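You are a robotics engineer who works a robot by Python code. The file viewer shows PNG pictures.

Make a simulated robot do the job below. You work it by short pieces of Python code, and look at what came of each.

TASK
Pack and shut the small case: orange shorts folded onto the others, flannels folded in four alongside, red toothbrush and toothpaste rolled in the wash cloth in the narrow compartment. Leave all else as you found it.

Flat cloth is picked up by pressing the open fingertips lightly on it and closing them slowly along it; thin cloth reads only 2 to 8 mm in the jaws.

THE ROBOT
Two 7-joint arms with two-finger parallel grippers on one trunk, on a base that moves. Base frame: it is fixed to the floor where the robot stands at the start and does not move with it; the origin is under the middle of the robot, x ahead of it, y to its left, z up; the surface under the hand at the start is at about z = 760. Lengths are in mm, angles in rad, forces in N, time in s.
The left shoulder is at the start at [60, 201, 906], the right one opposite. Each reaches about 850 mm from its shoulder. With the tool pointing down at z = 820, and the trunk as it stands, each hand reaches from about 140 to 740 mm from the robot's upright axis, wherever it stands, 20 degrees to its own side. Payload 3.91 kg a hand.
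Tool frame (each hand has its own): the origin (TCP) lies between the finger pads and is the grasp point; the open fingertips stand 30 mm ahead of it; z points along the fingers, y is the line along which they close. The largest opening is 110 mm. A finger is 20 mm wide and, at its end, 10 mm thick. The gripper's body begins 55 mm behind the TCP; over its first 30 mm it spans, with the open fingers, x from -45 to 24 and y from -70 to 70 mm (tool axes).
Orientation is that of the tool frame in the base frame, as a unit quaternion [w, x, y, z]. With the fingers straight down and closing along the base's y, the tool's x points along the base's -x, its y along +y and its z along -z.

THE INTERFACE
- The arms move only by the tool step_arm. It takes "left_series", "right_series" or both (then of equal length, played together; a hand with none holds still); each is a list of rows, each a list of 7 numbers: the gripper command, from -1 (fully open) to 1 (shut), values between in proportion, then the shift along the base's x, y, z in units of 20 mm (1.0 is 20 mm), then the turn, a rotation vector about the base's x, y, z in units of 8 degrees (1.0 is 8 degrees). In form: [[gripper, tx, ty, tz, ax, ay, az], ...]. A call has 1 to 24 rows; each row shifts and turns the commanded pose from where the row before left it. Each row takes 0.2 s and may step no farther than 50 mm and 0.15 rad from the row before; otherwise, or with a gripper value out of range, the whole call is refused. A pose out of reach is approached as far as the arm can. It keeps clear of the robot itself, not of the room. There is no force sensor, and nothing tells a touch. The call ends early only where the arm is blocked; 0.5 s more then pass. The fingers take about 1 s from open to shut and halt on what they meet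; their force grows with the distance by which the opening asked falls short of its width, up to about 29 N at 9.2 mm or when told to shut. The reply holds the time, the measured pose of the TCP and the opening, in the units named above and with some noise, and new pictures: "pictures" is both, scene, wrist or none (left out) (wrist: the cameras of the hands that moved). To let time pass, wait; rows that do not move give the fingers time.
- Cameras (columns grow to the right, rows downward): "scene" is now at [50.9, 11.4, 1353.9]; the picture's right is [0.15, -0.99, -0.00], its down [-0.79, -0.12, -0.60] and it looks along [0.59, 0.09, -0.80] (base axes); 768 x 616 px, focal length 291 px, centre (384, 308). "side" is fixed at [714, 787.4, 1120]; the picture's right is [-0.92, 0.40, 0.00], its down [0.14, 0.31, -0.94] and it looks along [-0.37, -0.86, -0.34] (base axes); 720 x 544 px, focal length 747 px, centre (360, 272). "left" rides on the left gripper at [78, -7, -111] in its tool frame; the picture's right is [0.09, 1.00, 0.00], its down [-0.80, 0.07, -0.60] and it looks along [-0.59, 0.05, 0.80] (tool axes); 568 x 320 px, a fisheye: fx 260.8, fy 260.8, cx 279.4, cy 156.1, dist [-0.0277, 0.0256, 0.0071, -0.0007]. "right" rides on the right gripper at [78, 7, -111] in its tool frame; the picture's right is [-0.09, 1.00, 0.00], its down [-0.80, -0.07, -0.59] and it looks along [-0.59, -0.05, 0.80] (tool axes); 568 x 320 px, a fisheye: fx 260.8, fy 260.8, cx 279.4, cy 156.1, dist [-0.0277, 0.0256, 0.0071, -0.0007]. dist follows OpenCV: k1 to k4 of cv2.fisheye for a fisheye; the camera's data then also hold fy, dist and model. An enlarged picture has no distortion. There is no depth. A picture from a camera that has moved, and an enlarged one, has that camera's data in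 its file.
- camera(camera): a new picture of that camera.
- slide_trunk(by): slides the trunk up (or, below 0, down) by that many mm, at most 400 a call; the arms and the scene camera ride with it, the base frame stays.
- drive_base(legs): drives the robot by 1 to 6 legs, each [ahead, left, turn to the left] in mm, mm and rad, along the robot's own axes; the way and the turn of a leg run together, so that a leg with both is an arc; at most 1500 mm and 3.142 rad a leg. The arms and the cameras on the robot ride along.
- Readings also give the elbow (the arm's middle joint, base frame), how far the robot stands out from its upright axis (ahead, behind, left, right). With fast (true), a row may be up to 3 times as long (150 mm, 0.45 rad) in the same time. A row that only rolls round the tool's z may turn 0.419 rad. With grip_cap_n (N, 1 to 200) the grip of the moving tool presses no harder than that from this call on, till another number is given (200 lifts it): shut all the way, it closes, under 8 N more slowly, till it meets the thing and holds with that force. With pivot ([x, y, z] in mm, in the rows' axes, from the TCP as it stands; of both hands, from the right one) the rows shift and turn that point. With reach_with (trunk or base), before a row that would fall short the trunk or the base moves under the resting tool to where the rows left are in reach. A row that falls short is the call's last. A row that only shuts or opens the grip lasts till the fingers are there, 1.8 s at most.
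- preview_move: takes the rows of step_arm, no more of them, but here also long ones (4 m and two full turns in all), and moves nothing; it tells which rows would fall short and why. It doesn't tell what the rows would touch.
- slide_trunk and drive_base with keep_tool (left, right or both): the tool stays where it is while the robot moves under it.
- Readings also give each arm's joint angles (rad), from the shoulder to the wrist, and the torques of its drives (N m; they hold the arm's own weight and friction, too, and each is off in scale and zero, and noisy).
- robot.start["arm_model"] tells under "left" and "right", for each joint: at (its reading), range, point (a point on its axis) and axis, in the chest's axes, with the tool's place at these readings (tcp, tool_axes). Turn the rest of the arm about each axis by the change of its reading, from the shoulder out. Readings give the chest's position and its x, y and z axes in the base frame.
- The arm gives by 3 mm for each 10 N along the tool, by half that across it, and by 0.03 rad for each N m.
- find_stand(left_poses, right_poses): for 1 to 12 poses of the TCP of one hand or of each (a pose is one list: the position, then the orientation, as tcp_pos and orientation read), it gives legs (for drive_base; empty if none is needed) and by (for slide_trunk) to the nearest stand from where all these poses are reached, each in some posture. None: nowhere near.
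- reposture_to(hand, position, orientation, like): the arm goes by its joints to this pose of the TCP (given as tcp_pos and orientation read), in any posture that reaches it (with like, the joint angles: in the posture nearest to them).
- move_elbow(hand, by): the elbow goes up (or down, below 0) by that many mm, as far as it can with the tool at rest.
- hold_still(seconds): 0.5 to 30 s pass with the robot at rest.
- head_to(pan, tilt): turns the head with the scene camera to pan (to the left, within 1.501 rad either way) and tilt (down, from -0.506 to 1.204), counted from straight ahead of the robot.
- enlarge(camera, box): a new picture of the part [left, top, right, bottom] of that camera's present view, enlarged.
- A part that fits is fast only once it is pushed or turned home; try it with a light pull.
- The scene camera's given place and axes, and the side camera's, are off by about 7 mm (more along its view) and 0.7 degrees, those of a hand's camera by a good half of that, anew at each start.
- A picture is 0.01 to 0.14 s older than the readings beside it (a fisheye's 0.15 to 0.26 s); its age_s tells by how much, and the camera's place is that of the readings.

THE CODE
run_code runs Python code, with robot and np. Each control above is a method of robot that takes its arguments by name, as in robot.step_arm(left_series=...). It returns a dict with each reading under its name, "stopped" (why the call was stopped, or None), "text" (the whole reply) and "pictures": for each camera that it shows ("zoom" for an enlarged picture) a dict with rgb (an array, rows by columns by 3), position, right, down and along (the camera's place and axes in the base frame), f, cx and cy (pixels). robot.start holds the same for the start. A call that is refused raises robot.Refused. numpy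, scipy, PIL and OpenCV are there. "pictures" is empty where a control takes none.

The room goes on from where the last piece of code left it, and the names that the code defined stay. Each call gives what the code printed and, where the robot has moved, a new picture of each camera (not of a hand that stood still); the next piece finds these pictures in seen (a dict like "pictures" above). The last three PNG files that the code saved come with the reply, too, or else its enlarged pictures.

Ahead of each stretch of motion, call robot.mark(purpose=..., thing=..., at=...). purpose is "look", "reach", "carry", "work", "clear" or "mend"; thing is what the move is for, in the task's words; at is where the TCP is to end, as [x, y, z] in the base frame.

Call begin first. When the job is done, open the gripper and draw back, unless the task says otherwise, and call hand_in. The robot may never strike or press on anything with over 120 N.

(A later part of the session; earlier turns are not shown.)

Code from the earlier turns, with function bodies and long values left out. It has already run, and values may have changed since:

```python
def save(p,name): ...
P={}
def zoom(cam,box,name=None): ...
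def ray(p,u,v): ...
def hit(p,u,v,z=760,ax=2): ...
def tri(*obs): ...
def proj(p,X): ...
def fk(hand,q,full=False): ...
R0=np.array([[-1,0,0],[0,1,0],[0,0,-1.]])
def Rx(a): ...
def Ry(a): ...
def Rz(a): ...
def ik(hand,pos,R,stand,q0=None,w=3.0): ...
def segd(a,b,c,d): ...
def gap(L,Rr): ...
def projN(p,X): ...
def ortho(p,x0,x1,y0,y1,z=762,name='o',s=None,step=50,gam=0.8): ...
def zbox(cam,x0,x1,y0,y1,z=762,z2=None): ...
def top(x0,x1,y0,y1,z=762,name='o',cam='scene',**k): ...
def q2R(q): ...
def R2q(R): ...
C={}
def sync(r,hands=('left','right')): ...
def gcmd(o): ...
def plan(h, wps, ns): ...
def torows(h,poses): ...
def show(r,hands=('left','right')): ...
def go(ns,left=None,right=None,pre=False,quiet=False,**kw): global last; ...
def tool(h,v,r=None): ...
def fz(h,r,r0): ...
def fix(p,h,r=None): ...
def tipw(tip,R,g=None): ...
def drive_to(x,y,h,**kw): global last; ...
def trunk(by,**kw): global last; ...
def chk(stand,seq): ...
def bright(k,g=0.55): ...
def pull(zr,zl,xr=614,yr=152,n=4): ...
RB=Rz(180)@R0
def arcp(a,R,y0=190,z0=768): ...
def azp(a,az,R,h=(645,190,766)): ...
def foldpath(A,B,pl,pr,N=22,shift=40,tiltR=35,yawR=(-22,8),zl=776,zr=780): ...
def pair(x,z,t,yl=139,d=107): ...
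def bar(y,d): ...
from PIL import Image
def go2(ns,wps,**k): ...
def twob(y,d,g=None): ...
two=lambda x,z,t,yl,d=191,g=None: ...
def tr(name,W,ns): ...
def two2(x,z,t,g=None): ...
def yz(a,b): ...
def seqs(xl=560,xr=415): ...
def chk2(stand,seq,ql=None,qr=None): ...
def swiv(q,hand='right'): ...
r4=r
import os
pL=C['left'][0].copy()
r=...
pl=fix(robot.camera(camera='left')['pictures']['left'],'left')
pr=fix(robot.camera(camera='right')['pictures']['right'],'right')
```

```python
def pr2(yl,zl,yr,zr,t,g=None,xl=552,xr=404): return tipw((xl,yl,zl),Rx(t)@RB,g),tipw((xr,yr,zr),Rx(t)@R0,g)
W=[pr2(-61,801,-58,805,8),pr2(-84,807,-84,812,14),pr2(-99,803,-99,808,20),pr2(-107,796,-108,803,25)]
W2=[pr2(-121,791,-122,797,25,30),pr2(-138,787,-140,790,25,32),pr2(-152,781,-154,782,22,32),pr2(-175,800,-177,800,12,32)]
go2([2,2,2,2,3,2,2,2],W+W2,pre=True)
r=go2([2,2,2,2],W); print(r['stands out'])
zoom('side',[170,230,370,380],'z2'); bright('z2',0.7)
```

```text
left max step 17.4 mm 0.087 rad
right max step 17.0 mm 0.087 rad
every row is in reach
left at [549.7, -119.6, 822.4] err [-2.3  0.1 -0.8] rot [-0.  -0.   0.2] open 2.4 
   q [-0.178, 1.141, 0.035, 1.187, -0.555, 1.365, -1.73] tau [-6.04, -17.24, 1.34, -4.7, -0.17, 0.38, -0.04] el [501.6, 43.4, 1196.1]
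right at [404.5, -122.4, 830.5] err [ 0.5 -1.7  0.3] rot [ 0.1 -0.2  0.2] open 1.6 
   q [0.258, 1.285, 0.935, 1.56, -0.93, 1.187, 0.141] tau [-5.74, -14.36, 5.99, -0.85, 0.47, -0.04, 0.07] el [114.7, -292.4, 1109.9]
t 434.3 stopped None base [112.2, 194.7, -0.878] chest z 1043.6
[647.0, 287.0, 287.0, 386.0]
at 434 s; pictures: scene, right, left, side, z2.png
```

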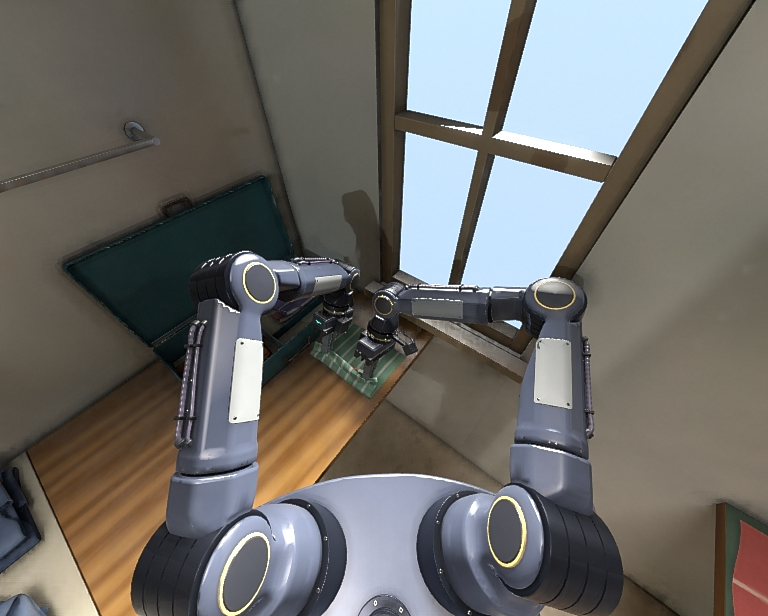

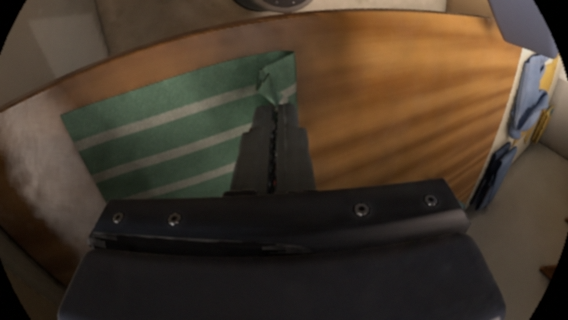

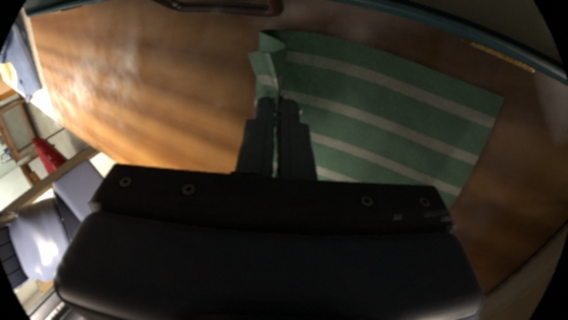

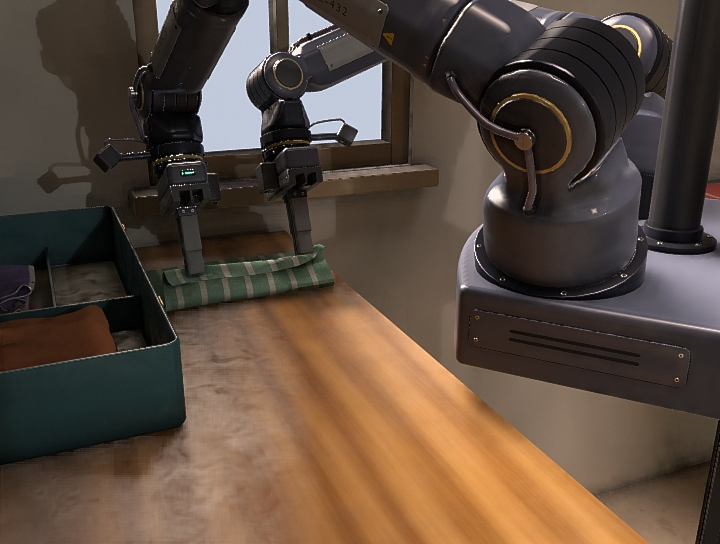

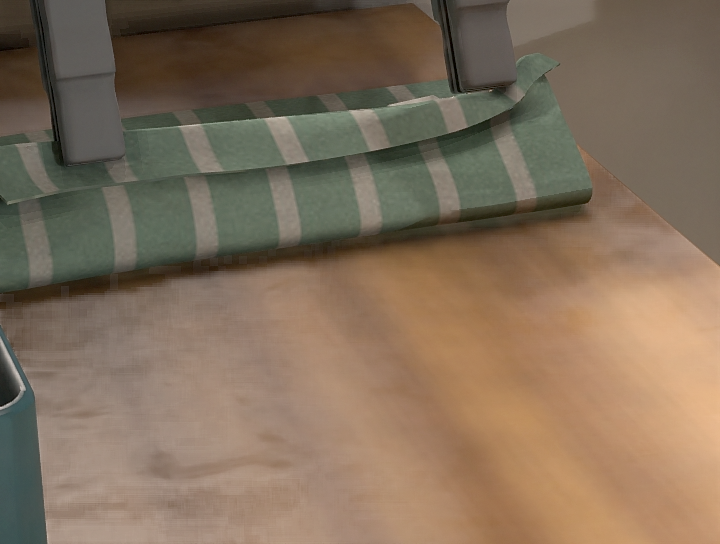

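```python
r=robot.move_elbow(hand='right',by=90); last=r; show(r,['right']); print(r['stands out'])
zl=fix(zoom('left',[220,15,340,115],'z3'),'left'); bright('z3',0.6)
zr=fix(zoom('right',[215,30,335,130],'z4'),'right'); bright('z4',0.6)
zoom('scene',[300,315,410,403],'z1'); bright('z1',0.8)
```

```text
right at [404.7, -122.3, 830.5] err [ 0.7 -1.6  0.3] rot [-0.  -0.2  0.1] open 1.6 
   q [0.003, 1.079, 0.494, 1.562, -0.471, 0.965, -0.15] tau [-4.93, -14.8, 4.6, -2.41, 0.34, 0.32, 0.06] el [145.4, -247.4, 1192.8]
t 435.5 stopped None base [112.2, 194.7, -0.878] chest z 1043.5
[647.0, 287.0, 287.0, 331.0]
at 436 s; pictures: scene, side, z3.png, z4.png, z1.png
```

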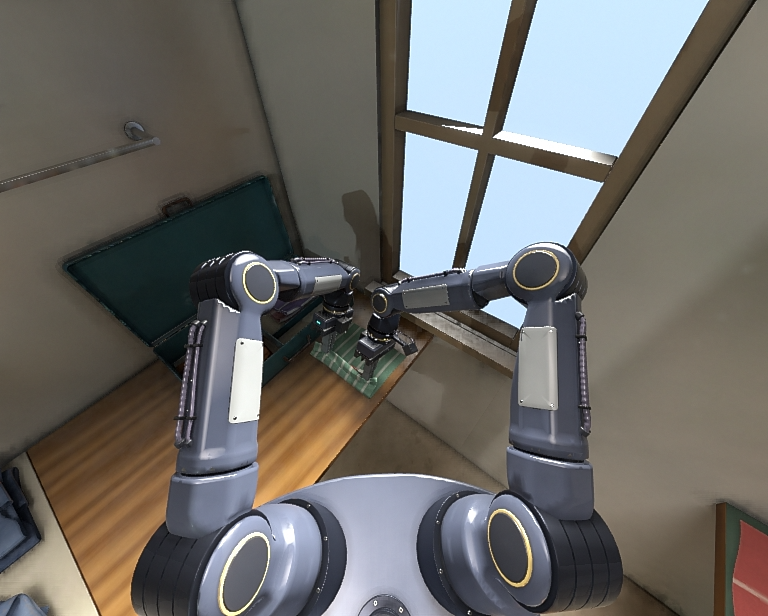

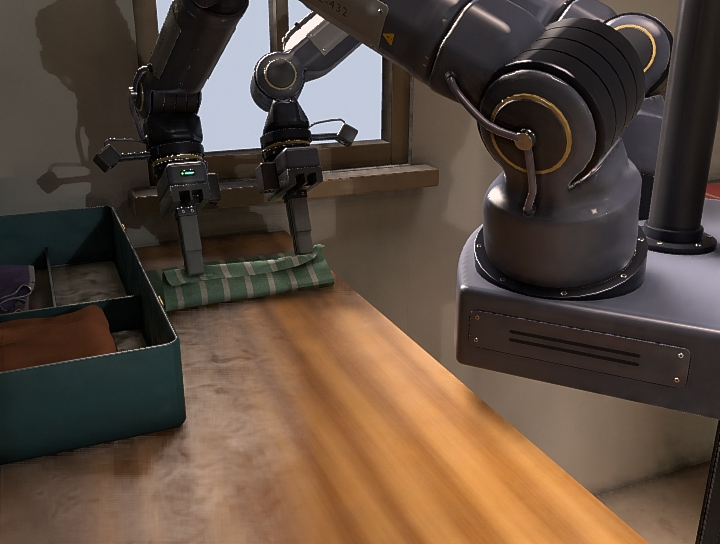

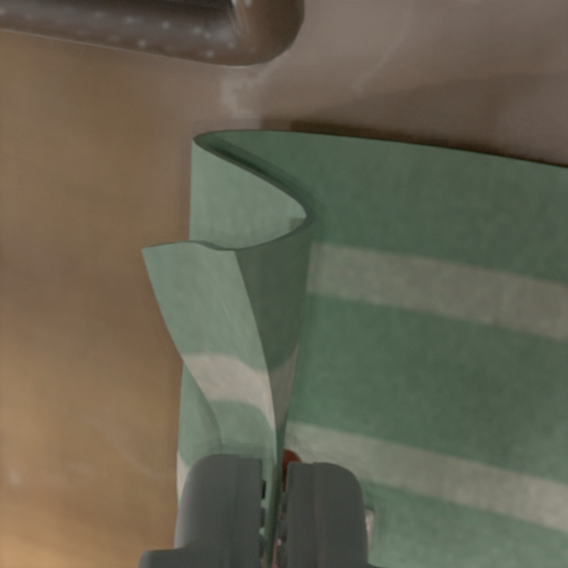

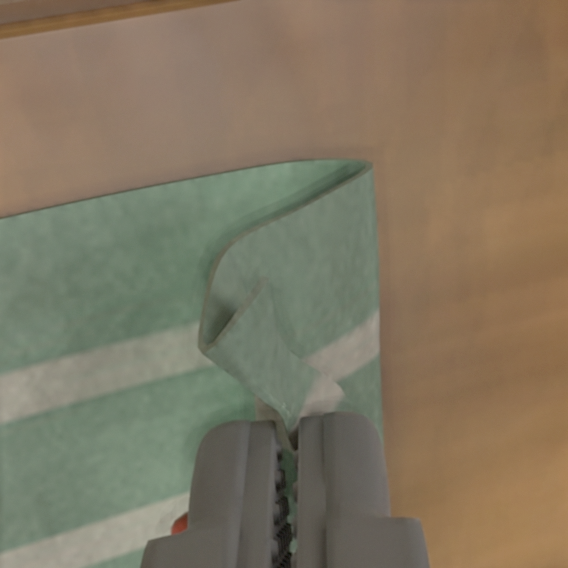

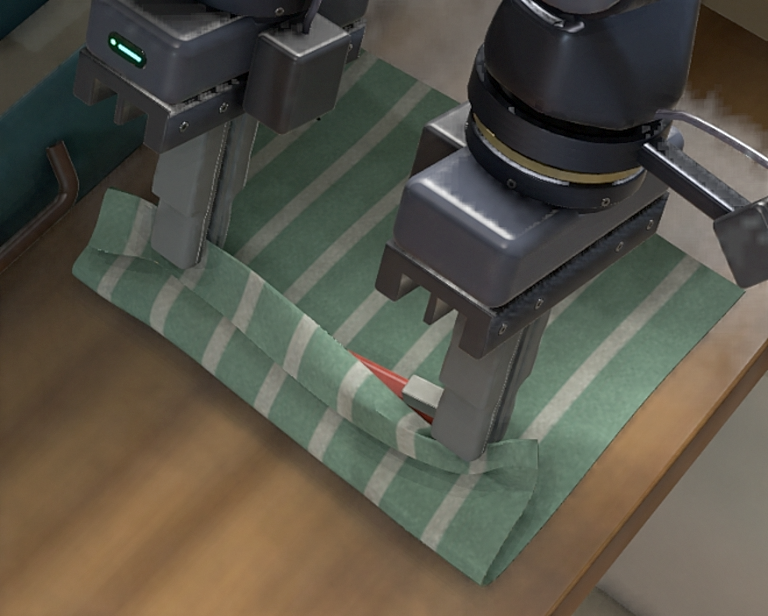

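```python
z1=P['z1']
print('fold',[np.round(hit(z1,*uv,767)) for uv in [(73,272),(280,418),(487,585)]])
print('bristle top',hit(z1,422,385,800),'handle',hit(z1,372,364,789))
print('right tips',hit(z1,480,460,807),'left tips',hit(z1,195,268,800))
print('edge R',[np.round(hit(z1,*uv,761)) for uv in [(745,290),(368,52)]])
print('L cam: fold',hit(zl,193,140,766),hit(zl,180,440,766),'brush end',hit(zl,290,458,786),'tube corner',hit(zl,372,512,763))
print('R cam: fold',hit(zr,372,165,766),hit(zr,383,430,766),'brush',hit(zr,178,522,786))
print(tri((z1,487,585),(zr,372,165)),tri((z1,538,440),(zr,203,350)))
```

```text
fold [array([597., -89., 767.]), array([482., -91., 767.]), array([372., -87., 767.])]
bristle top [ 432.8 -124.   800. ] handle [ 458.9 -123.5  789. ]
right tips [ 392.7 -110.5  807. ] left tips [ 539.3 -109.1  800. ]
edge R [array([ 369., -255.,  761.]), array([ 580., -256.,  761.])]
L cam: fold [591.9 -72.2 766. ] [542.3 -72.  766. ] brush end [ 554.2 -102.1  786. ] tube corner [ 537.5 -109.5  763. ]
R cam: fold [373.9 -77.  766. ] [420.9 -77.3 766. ] brush [ 415.3 -124.4  786. ]
(array([369.7, -83.6, 778.7]), [0.7, 0.7]) (array([ 376.8, -125.8,  816.8]), [0.5, 0.5])
at 436 s; pictures: none, as the robot has not moved
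```

```python
W2=[pr2(-121,791,-122,797,25,30,xr=399),pr2(-138,787,-140,787,24,32,xr=397),pr2(-154,780,-156,780,20,32,xr=397),pr2(-185,790,-187,790,10,32,xr=399),pr2(-228,800,-226,800,0,32,xr=402)]
r=go2([3,2,2,2,3],W2); print(r['stands out'])
zoom('scene',[300,315,410,403],'z1'); bright('z1',0.8)
zoom('side',[150,220,350,370],'z2'); bright('z2',0.7)
```

```text
left at [551.1, -227.8, 828.7] err [-0.9  0.2 -1.3] rot [0.1 0.1 0.1] open 32.4 
   q [-0.162, 1.161, 0.133, 1.072, -0.536, 1.065, -1.747] tau [-6.14, -17.83, 2.21, -5.13, -0.05, -0.18, -0.03] el [501.9, 41.4, 1188.6]
right at [400.6, -228.9, 830.7] err [-1.4 -2.9  0.7] rot [-0.   0.2  0.1] open 32.0 
   q [-0.129, 0.988, 0.26, 1.527, -0.735, 0.897, -0.045] tau [-5.17, -15.54, 3.44, -3.66, 0.12, 0.1, -0.06] el [154.8, -215.2, 1232.3]
t 438.4 stopped None base [112.2, 194.7, -0.878] chest z 1043.6
[672.0, 287.0, 287.0, 301.0]
at 438 s; pictures: scene, right, left, side, z1.png, z2.png
```

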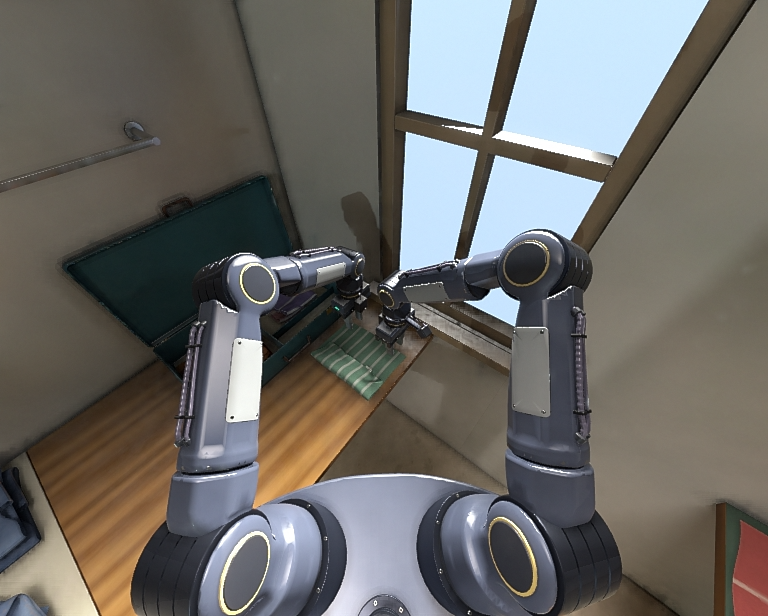

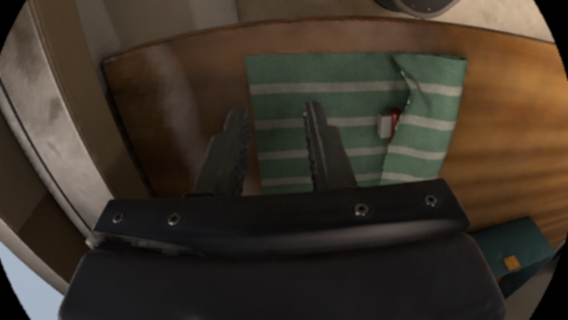

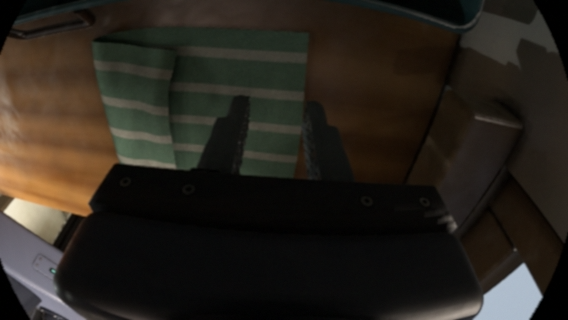

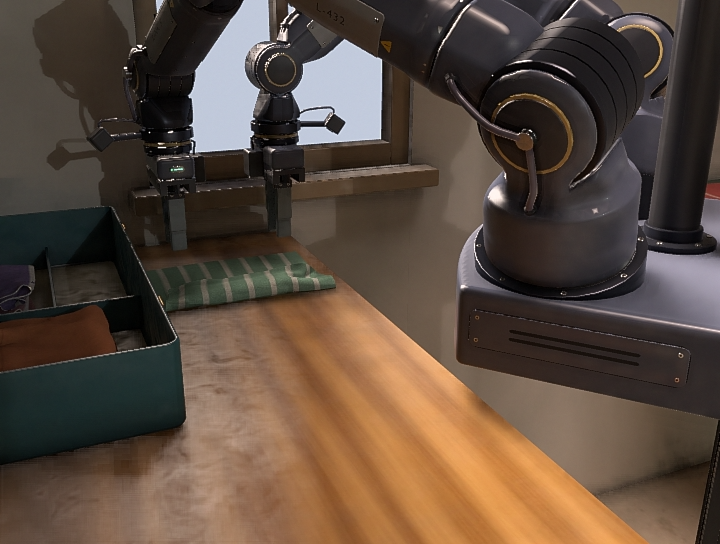

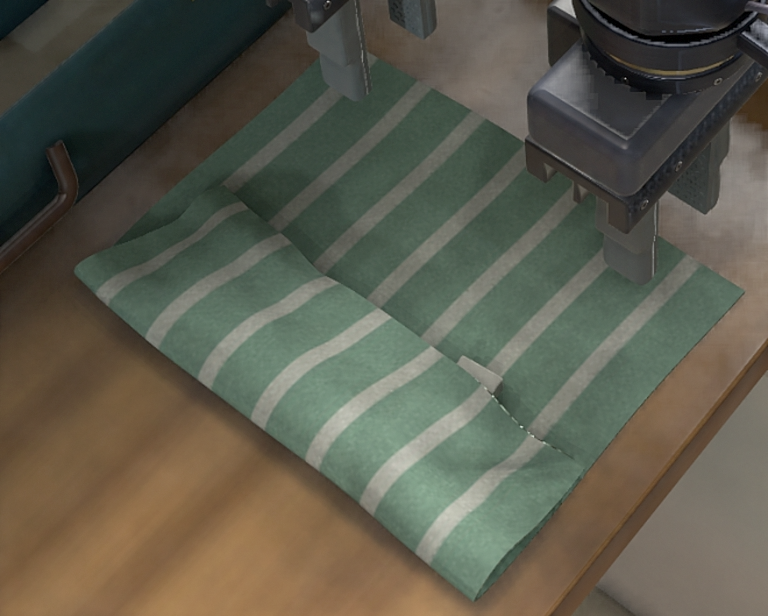

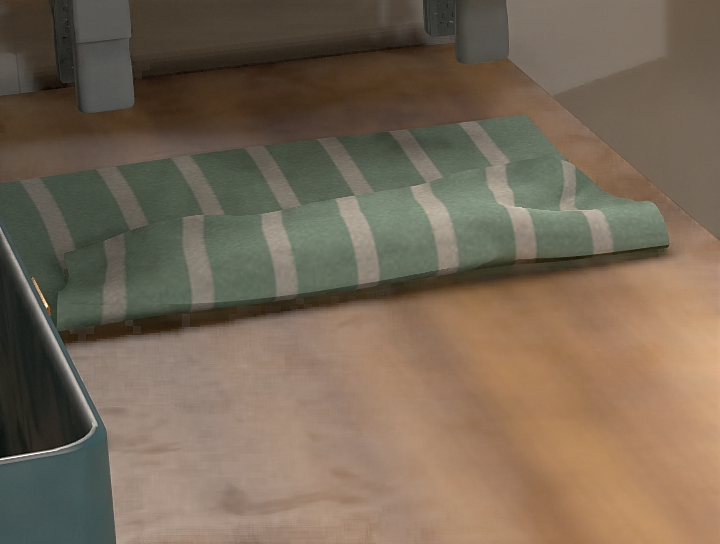

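```python
pl=fix(robot.camera(camera='left')['pictures']['left'],'left'); pr=fix(robot.camera(camera='right')['pictures']['right'],'right')
ortho(pl,480,620,-290,-50,761,'o3',step=10,s=4); ortho(pr,345,485,-290,-50,761,'o4',step=10,s=4)
Image.fromarray(np.vstack([np.array(Image.open('o3.png')),np.array(Image.open('o4.png'))])).save('o5.png')
zr=fix(zoom('right',[350,40,490,190],'z4'),'right'); bright('z4',0.6)
zl=fix(zoom('left',[75,20,225,175],'z3'),'left'); bright('z3',0.6)
os.remove('o3.png'); os.remove('o4.png')
```

```text
o3 px->mm: x=620-row/4.000, y=-50-col/4.000
o4 px->mm: x=485-row/4.000, y=-50-col/4.000
at 438 s; pictures: o5.png, z4.png, z3.png
```

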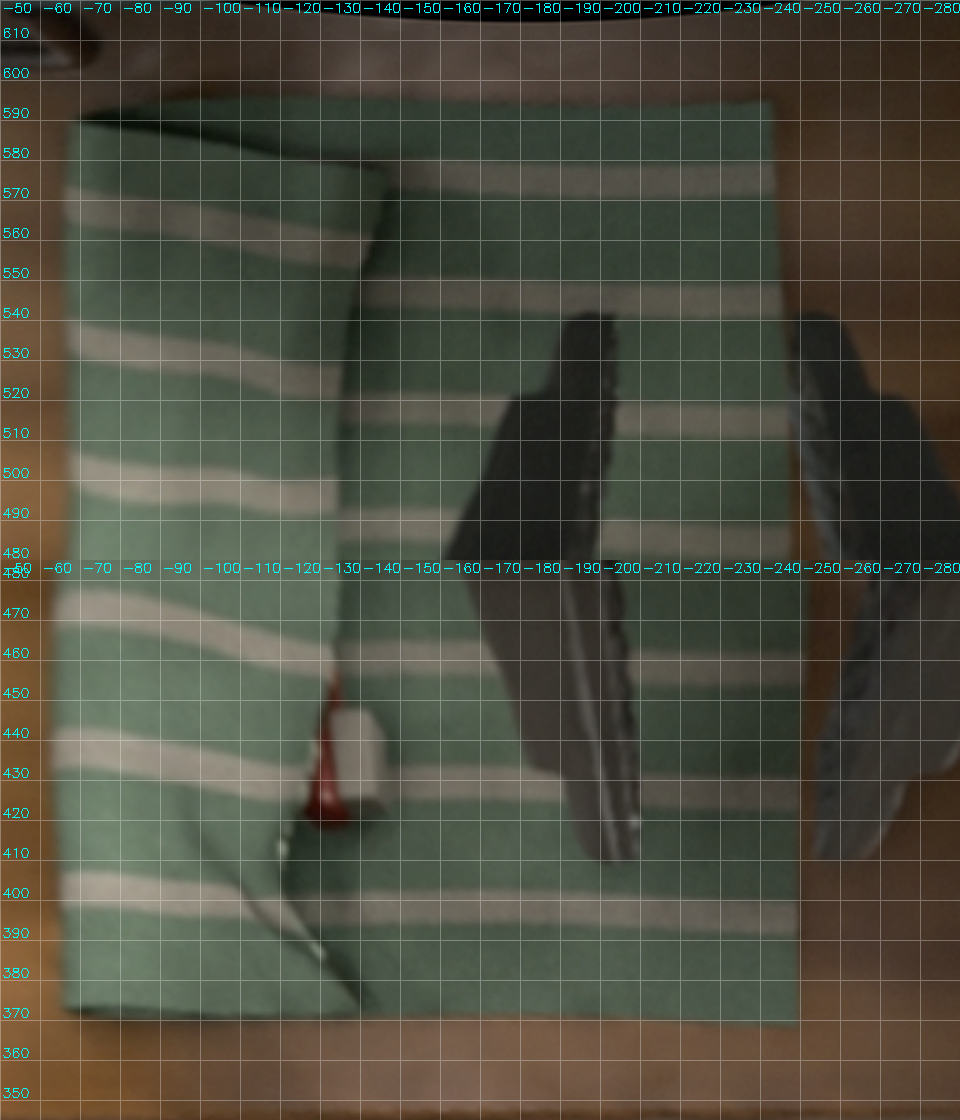

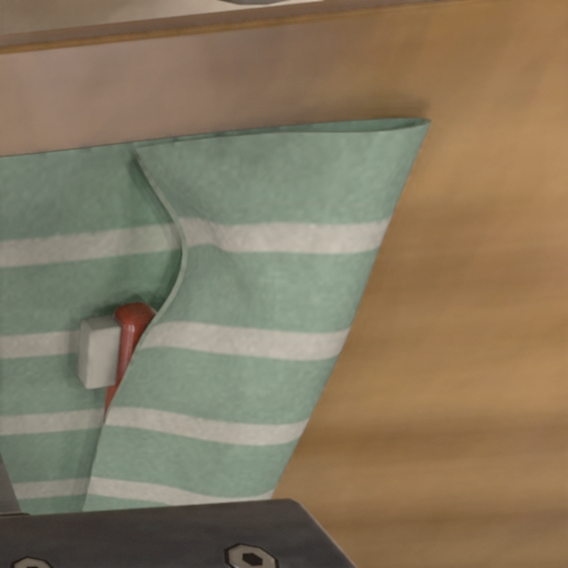

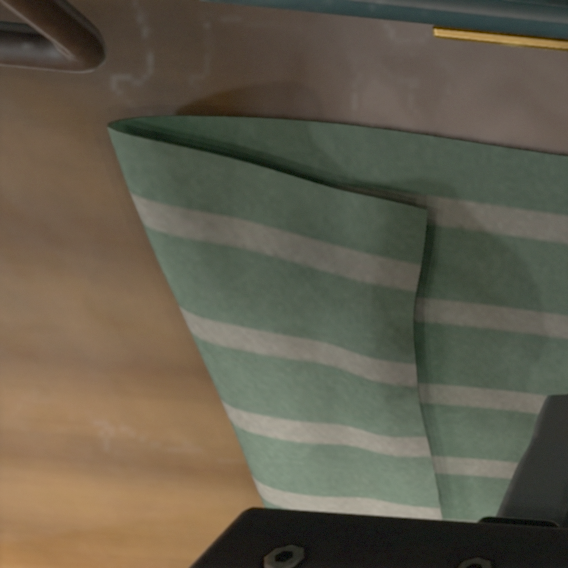

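```python
robot.mark(purpose='reach',thing='wash cloth',at=[408,-230,789])
r0=last
r=go([3,2],left=[tipw((554,-229,770),RB,32),tipw((554,-229,759.0),RB,32)],right=[tipw((409,-227.5,769),R0,32),tipw((409,-227.5,758.3),R0,32)]); r5=r
print(fz('left',r,r0),fz('right',r,r0),r['stands out'])
zoom('left',[200,40,360,170],'z2'); zoom('right',[200,40,360,170],'z3')
Image.fromarray(np.hstack([P['z2']['rgb'],P['z3']['rgb']])).save('z2.png'); os.remove('z3.png')
```

```text
left at [552.5, -228.1, 790.8] err [-1.5  0.9  1.8] rot [-0.  -0.1  0.1] open 32.4 
   q [-0.145, 1.23, 0.119, 1.058, -0.552, 0.995, -1.742] tau [-5.56, -15.44, 1.45, -4.22, -0.04, -0.12, -0.06] el [506.4, 33.5, 1165.1]
right at [407.2, -229.5, 792.6] err [-1.8 -2.   4.3] rot [-0.1  0.1  0. ] open 32.0 
   q [-0.133, 1.086, 0.225, 1.484, -0.763, 0.838, -0.031] tau [-5.26, -13.52, 2.52, -2.64, -0.02, -0.24, -0.01] el [175.3, -219.5, 1205.8]
t 439.6 stopped None base [112.2, 194.7, -0.878] chest z 1043.9
[ 0.1 -0.1 -4.5] [-0.2  0.6 -4.5] [672.0, 287.0, 287.0, 287.0]
at 440 s; pictures: scene, right, left, side, z2.png
```

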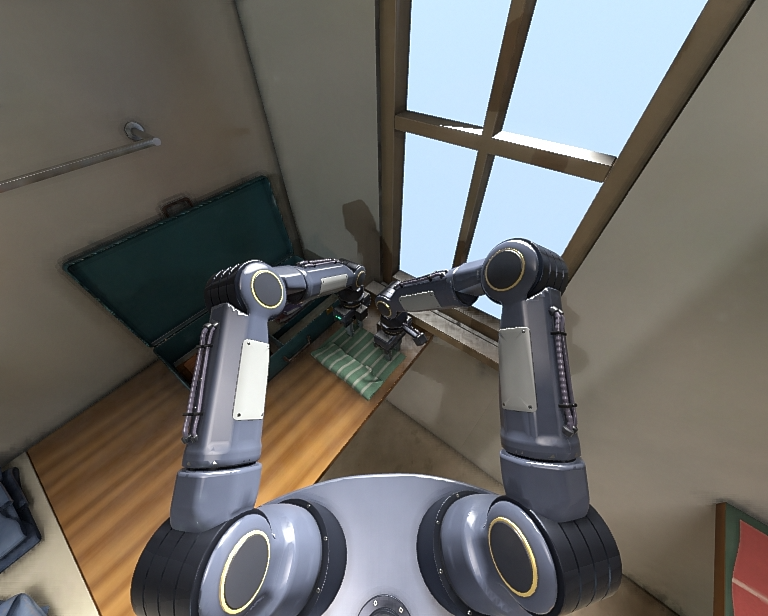

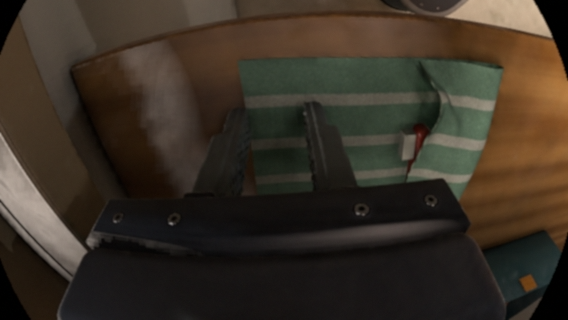

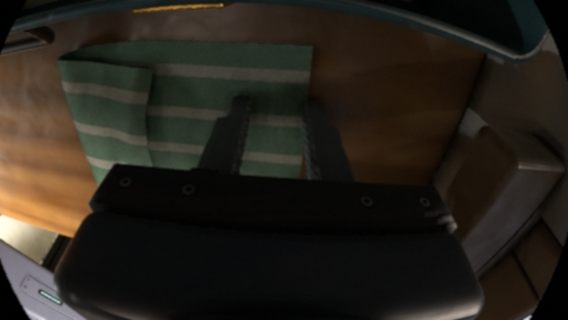

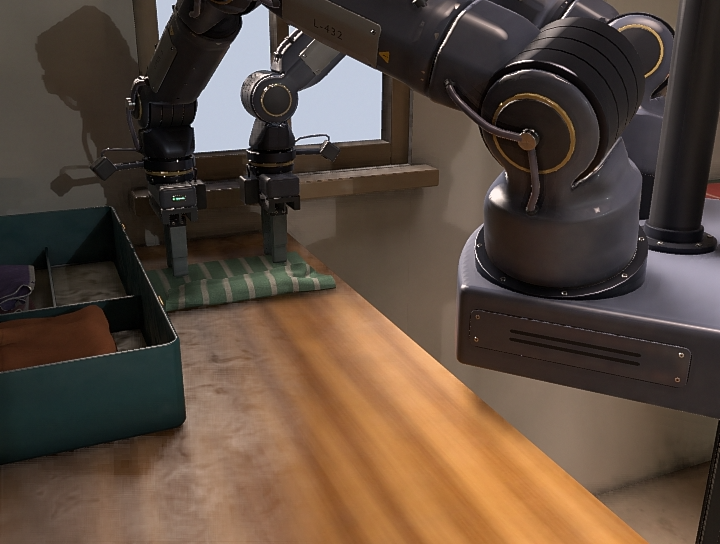

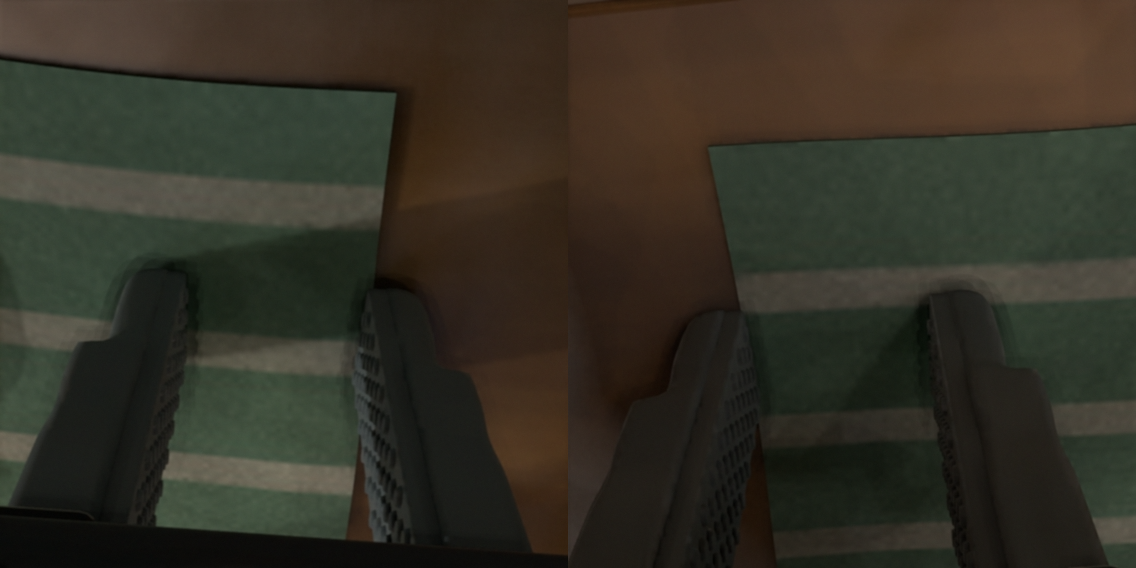

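```python
robot.mark(purpose='work',thing='wash cloth',at=[408,-50,818])
pL=C['left'][0].copy(); pR=C['right'][0].copy()
r=go([6,1],left=[(pL+[0,6,-0.3],None,0),(None,None,0)],right=[(pR+[0,6,0.3],None,0),(None,None,0)]); r6=r
if r['left_opening']>1 and r['right_opening']>1:
    r=go2([2,2],[pr2(-221,775,-219,775,0,xl=554,xr=409),pr2(-211,795,-209,795,-3,xl=554,xr=409)])
pl=fix(robot.camera(camera='left')['pictures']['left'],'left'); pr=fix(robot.camera(camera='right')['pictures']['right'],'right')
ortho(pl,480,620,-290,-50,761,'o3',step=10,s=4); ortho(pr,345,485,-290,-50,761,'o4',step=10,s=4)
Image.fromarray(np.vstack([np.array(Image.open('o3.png')),np.array(Image.open('o4.png'))])).save('o5.png'); os.remove('o3.png'); os.remove('o4.png')
zoom('scene',[300,315,410,403],'z1'); bright('z1',0.8)
```

```text
left at [552.6, -224.3, 790.5] err [-1.4 -1.3  1.8] rot [-0.1 -0.1 -0.1] open 2.5 
   q [-0.141, 1.216, 0.117, 1.086, -0.553, 0.984, -1.74] tau [-4.45, -15.82, 0.52, -4.41, -0.43, -0.34, -0.04] el [508.7, 32.3, 1168.0]
right at [409.7, -223.4, 791.5] err [ 0.7 -1.9  2.9] rot [ 0.  -0.3 -0.1] open 2.0 
   q [-0.143, 1.08, 0.222, 1.501, -0.764, 0.822, -0.014] tau [-4.2, -13.32, 1.79, -1.7, 0.06, 0.5, -0.05] el [177.1, -219.1, 1207.4]
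t 442.6 stopped None base [112.2, 194.7, -0.878] chest z 1043.9
left at [552.2, -209.5, 825.7] err [-1.8 -0.1  0.7] rot [ 0.3  0.3 -0. ] open 2.5 
   q [-0.126, 1.093, 0.133, 1.215, -0.548, 0.939, -1.737] tau [-5.18, -17.51, 1.62, -5.77, -0.23, -0.16, -0.11] el [513.3, 59.2, 1201.6]
right at [408.1, -209.1, 825.3] err [-0.9 -1.7  0.3] rot [ 0.3 -0.2 -0.2] open 2.0 
   q [-0.213, 0.997, 0.211, 1.567, -0.77, 0.843, 0.056] tau [-4.55, -14.51, 3.03, -3.49, 0.08, 0.54, -0.06] el [172.3, -199.3, 1237.4]
t 443.9 stopped None base [112.2, 194.7, -0.878] chest z 1043.8
o3 px->mm: x=620-row/4.000, y=-50-col/4.000
o4 px->mm: x=485-row/4.000, y=-50-col/4.000
at 444 s; pictures: scene, right, left, side, o5.png, z1.png
```

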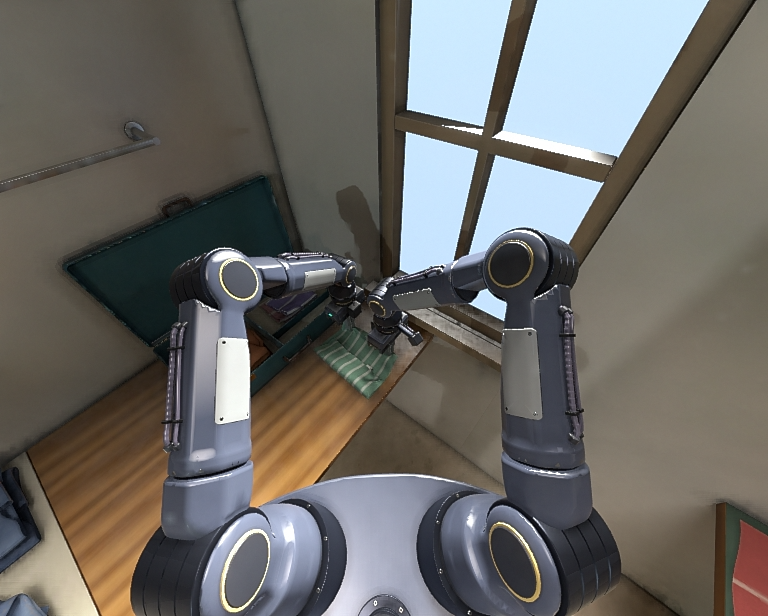

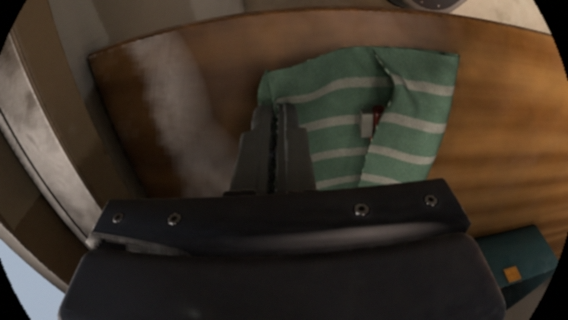

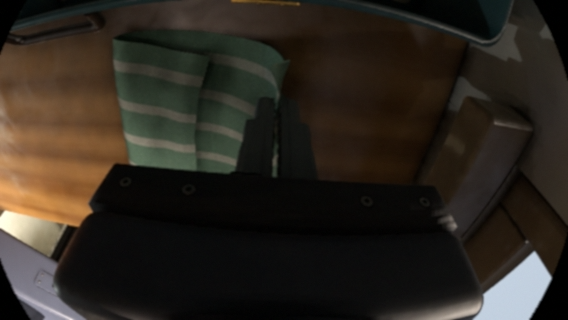

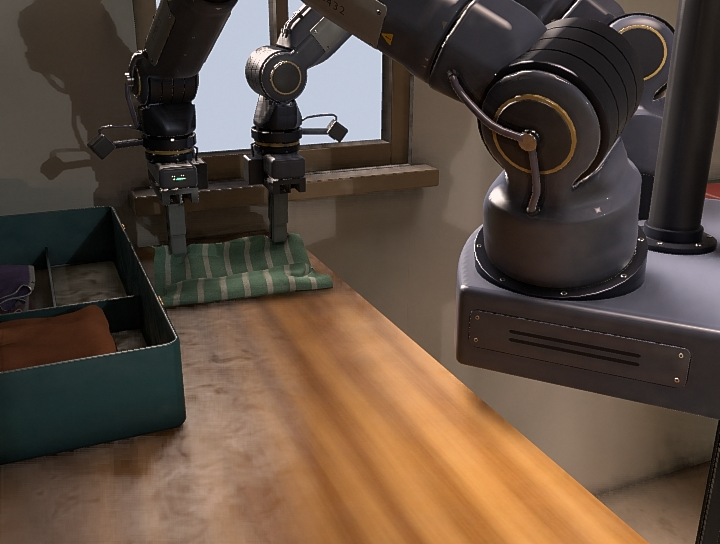

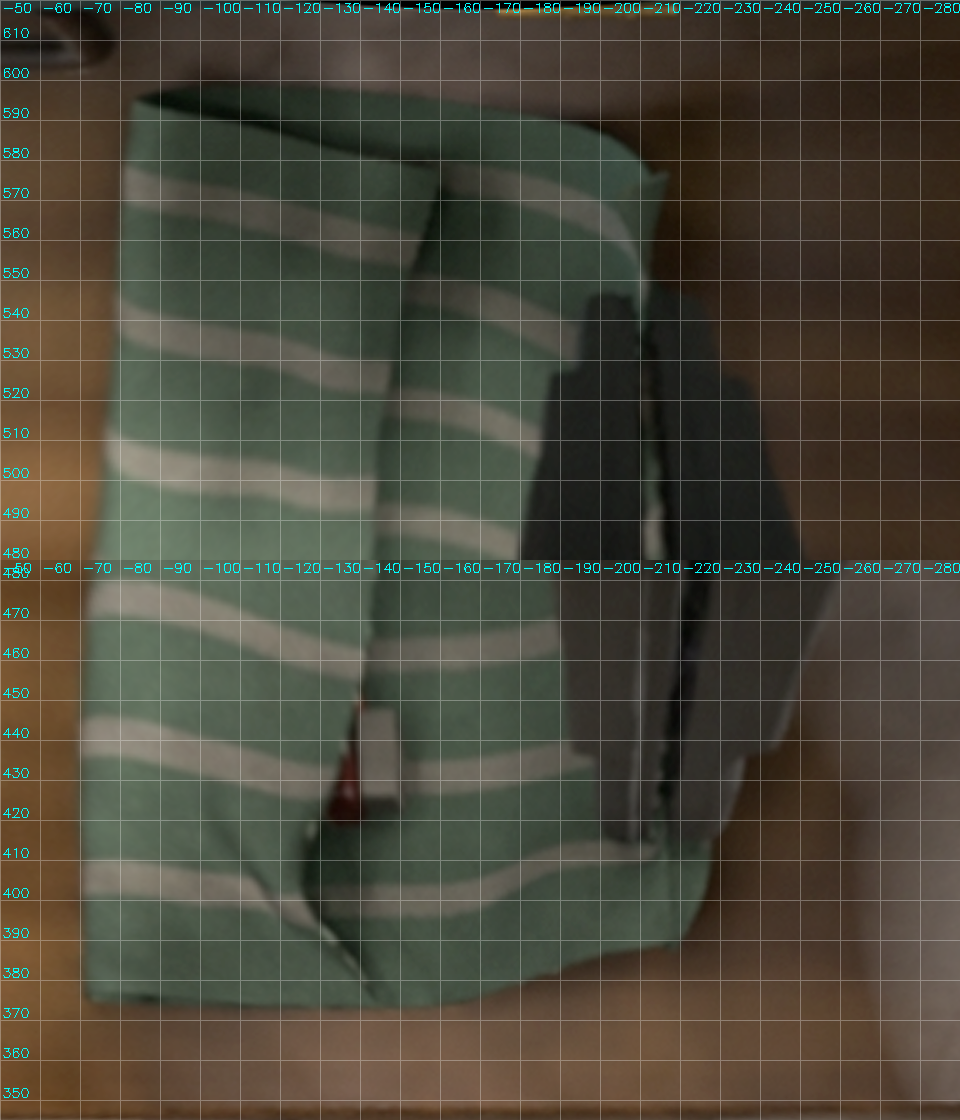

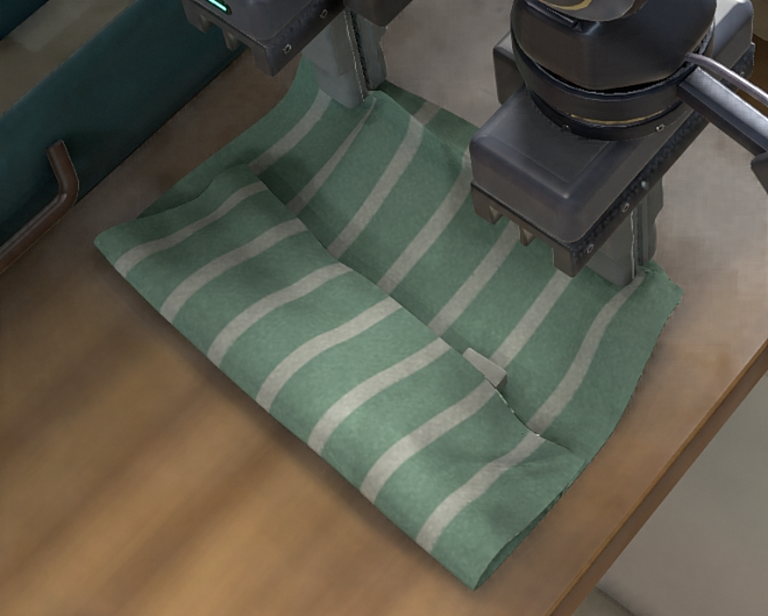

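```python
def p3(y,z,t,g=None,dl=-2): return pr2(y+dl,z,y+1.5,z,t,g,xl=554,xr=409)
W=[p3(-184,820,-7),p3(-150,829,-12),p3(-115,821,-17),p3(-88,804,-22),p3(-68,795,-25)]
r=go2([2,2,2,2,3],W); print(r['stands out'])
zoom('scene',[290,315,400,403],'z1'); bright('z1',0.8)
zoom('side',[150,220,350,370],'z2'); bright('z2',0.7)
zl=fix(zoom('left',[220,15,380,135],'z3'),'left'); zr=fix(zoom('right',[175,30,335,150],'z4'),'right')
Image.fromarray((255*(np.hstack([P['z3']['rgb'],P['z4']['rgb']])/255.)**0.6).astype('u1')).save('z3.png'); os.remove('z4.png')
```

```text
left at [552.5, -56.4, 821.9] err [-1.5  0.9 -0.3] rot [0.4 0.1 0.1] open 2.5 
   q [0.197, 0.695, 0.105, 2.011, -0.674, 0.134, -1.796] tau [-4.09, -12.72, 1.88, -4.02, -0.03, -0.63, -0.01] el [543.1, 198.8, 1272.6]
right at [408.5, -54.1, 822.5] err [-0.5 -0.3  0.3] rot [ 0.2  0.1 -0. ] open 2.0 
   q [-0.827, 1.087, 0.04, 1.778, -1.016, 0.862, 0.822] tau [-3.92, -13.66, 1.37, -2.11, 0.04, 0.58, -0.02] el [245.4, -40.1, 1266.6]
t 446.6 stopped None base [112.2, 194.7, -0.878] chest z 1043.4
[510.0, 287.0, 401.0, 298.0]
at 447 s; pictures: scene, right, left, side, z1.png, z2.png, z3.png
```

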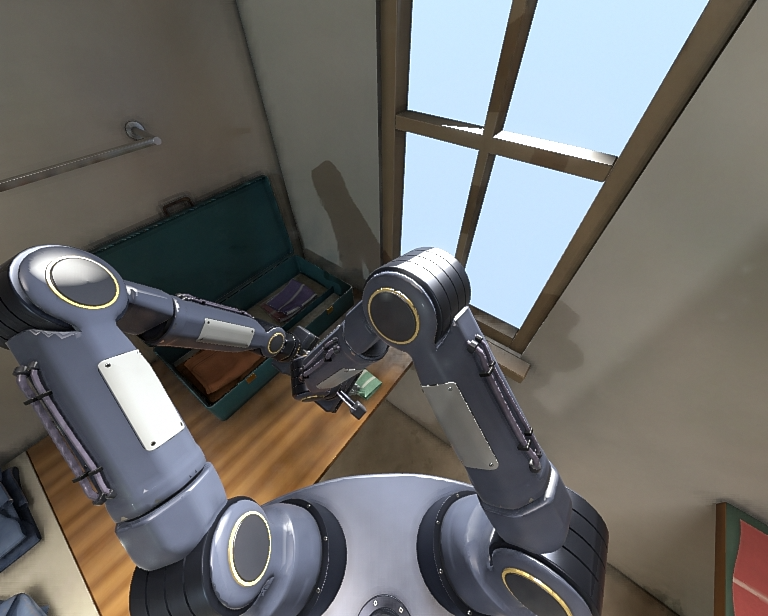

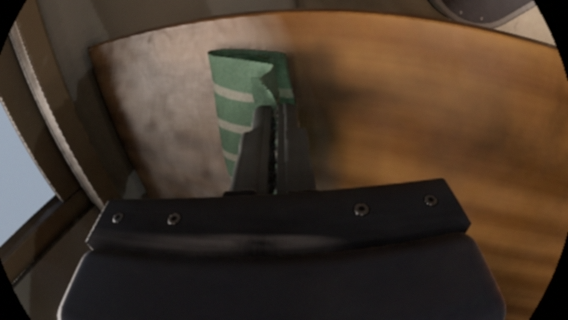

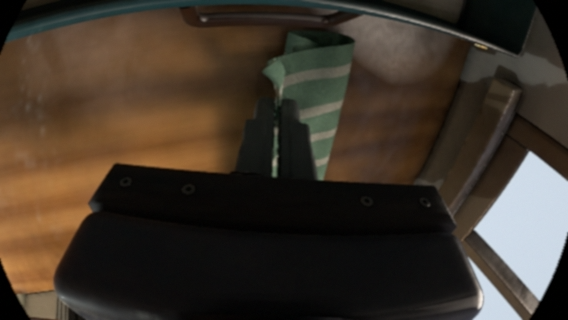

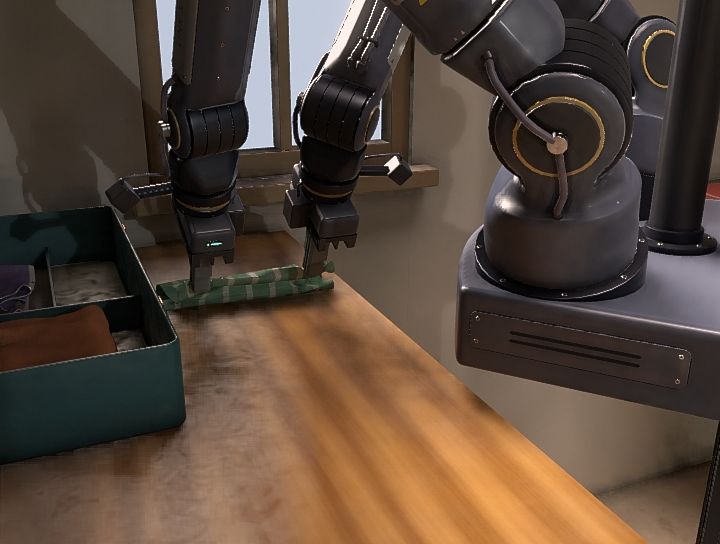

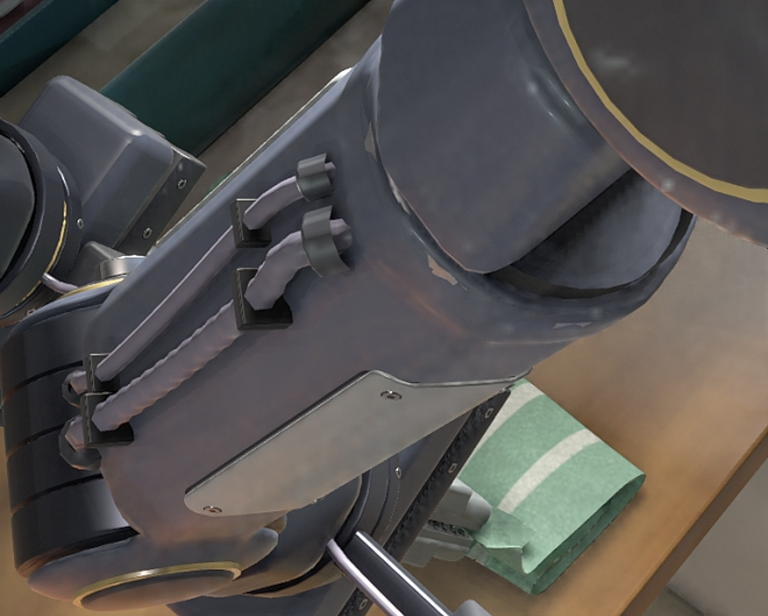

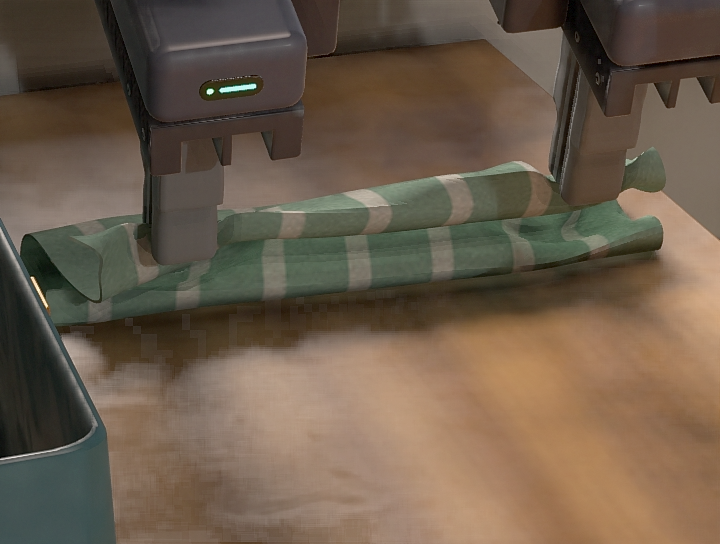

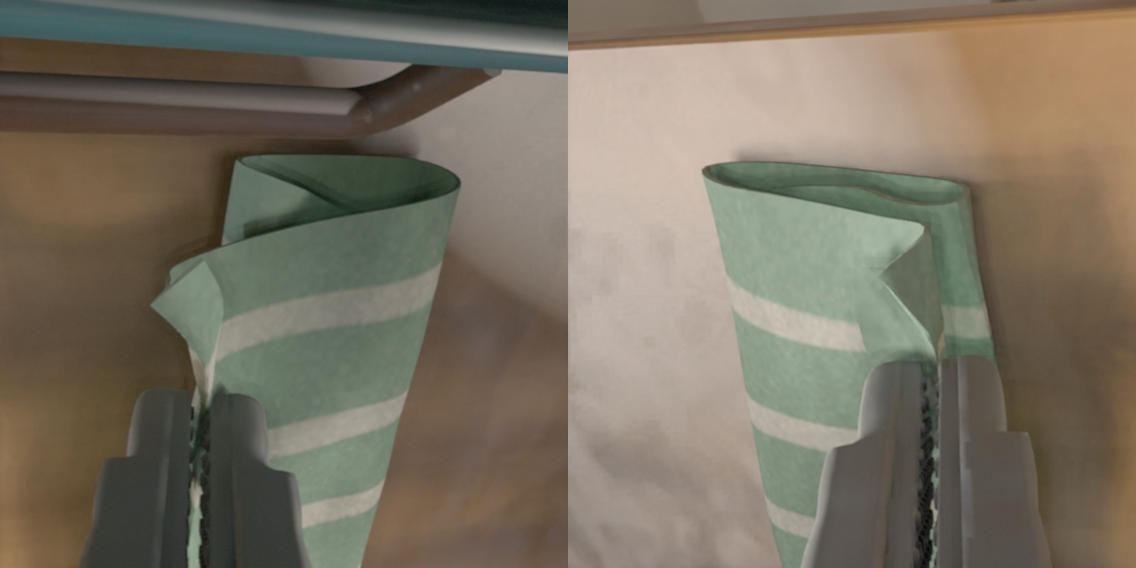

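```python
print('near right fold',tri((P['z1'],645,478),(zr,135,172)))
print('near left loop',tri((P['z1'],533,595),(zr,401,192)),tri((P['z2'],662,236),(zr,401,192)))
print('far right fold',tri((P['z2'],24,238),(zl,461,183)),hit(zl,461,183,775))
print('far left loop',hit(zl,236,160,770))
print('L mid right side',hit(zl,365,560,778),'R mid right side',hit(zr,205,560,778))
print('L tips',hit(zl,203,392,795))
```

```text
near right fold (array([ 374.6, -142.9,  761.8]), [0.3, 0.3])
near left loop (array([388.9, -90.2, 725.9]), [1.3, 1.3]) (array([378.4, -73.6, 764. ]), [1.7, 1.7])
far right fold (array([ 598.6, -131. ,  777.7]), [1.3, 1.3]) [ 596.7 -133.4  775. ]
far left loop [599.5 -80.4 770. ]
L mid right side [ 497.4 -131.3  778. ] R mid right side [ 481.9 -138.9  778. ]
L tips [563.8 -65.3 795. ]
at 447 s; pictures: none, as the robot has not moved
```

```python
def p4(yl,yr,z,t,g=None,xl=554,xr=409): return pr2(yl,z,yr,z,t,g,xl=xl,xr=xr)
r=go2([3],[p4(-65,-53,790,-25)],quiet=True)
robot.mark(purpose='clear',thing='wash cloth',at=[380,-10,860])
W=[p4(-51,-39,784,-25,30),p4(-32,-22,778,-22,32),p4(-14,-6,776,-18,32),p4(0,5,800,-10,40,xr=400)]
r=go2([3,2,2,2],W,quiet=True)
r=go([4],left=[tipw((545,-25,835),RB,70)],right=[tipw((335,-70,850),R0,46)]); print(r['stands out'])
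zoom('scene',[290,315,400,403],'z1'); bright('z1',0.8)
zoom('side',[150,220,350,370],'z2'); bright('z2',0.7)
zr=fix(zoom('right',[150,60,370,200],'z4'),'right'); bright('z4',0.6)
```

```text
left at [544.4, -24.1, 864.0] err [-0.6  0.9 -1. ] rot [0.  0.  0.1] open 69.8 
   q [-0.014, 0.63, 0.052, 1.885, -0.586, 0.737, -1.747] tau [-3.83, -12.06, 1.72, -3.73, 0.01, -0.21, -0.1] el [505.0, 183.0, 1305.5]
right at [334.3, -71.3, 880.9] err [-0.7 -1.3  0.9] rot [0.  0.1 0.2] open 46.0 
   q [-0.349, 0.738, 0.333, 2.014, -0.749, 0.791, 0.379] tau [-3.3, -11.46, 2.85, -2.75, 0.05, 0.0, 0.04] el [127.3, -150.6, 1304.1]
t 452.0 stopped None base [112.2, 194.7, -0.878] chest z 1044.6
[511.0, 287.0, 360.0, 291.0]
at 452 s; pictures: scene, right, left, side, z1.png, z2.png, z4.png
```

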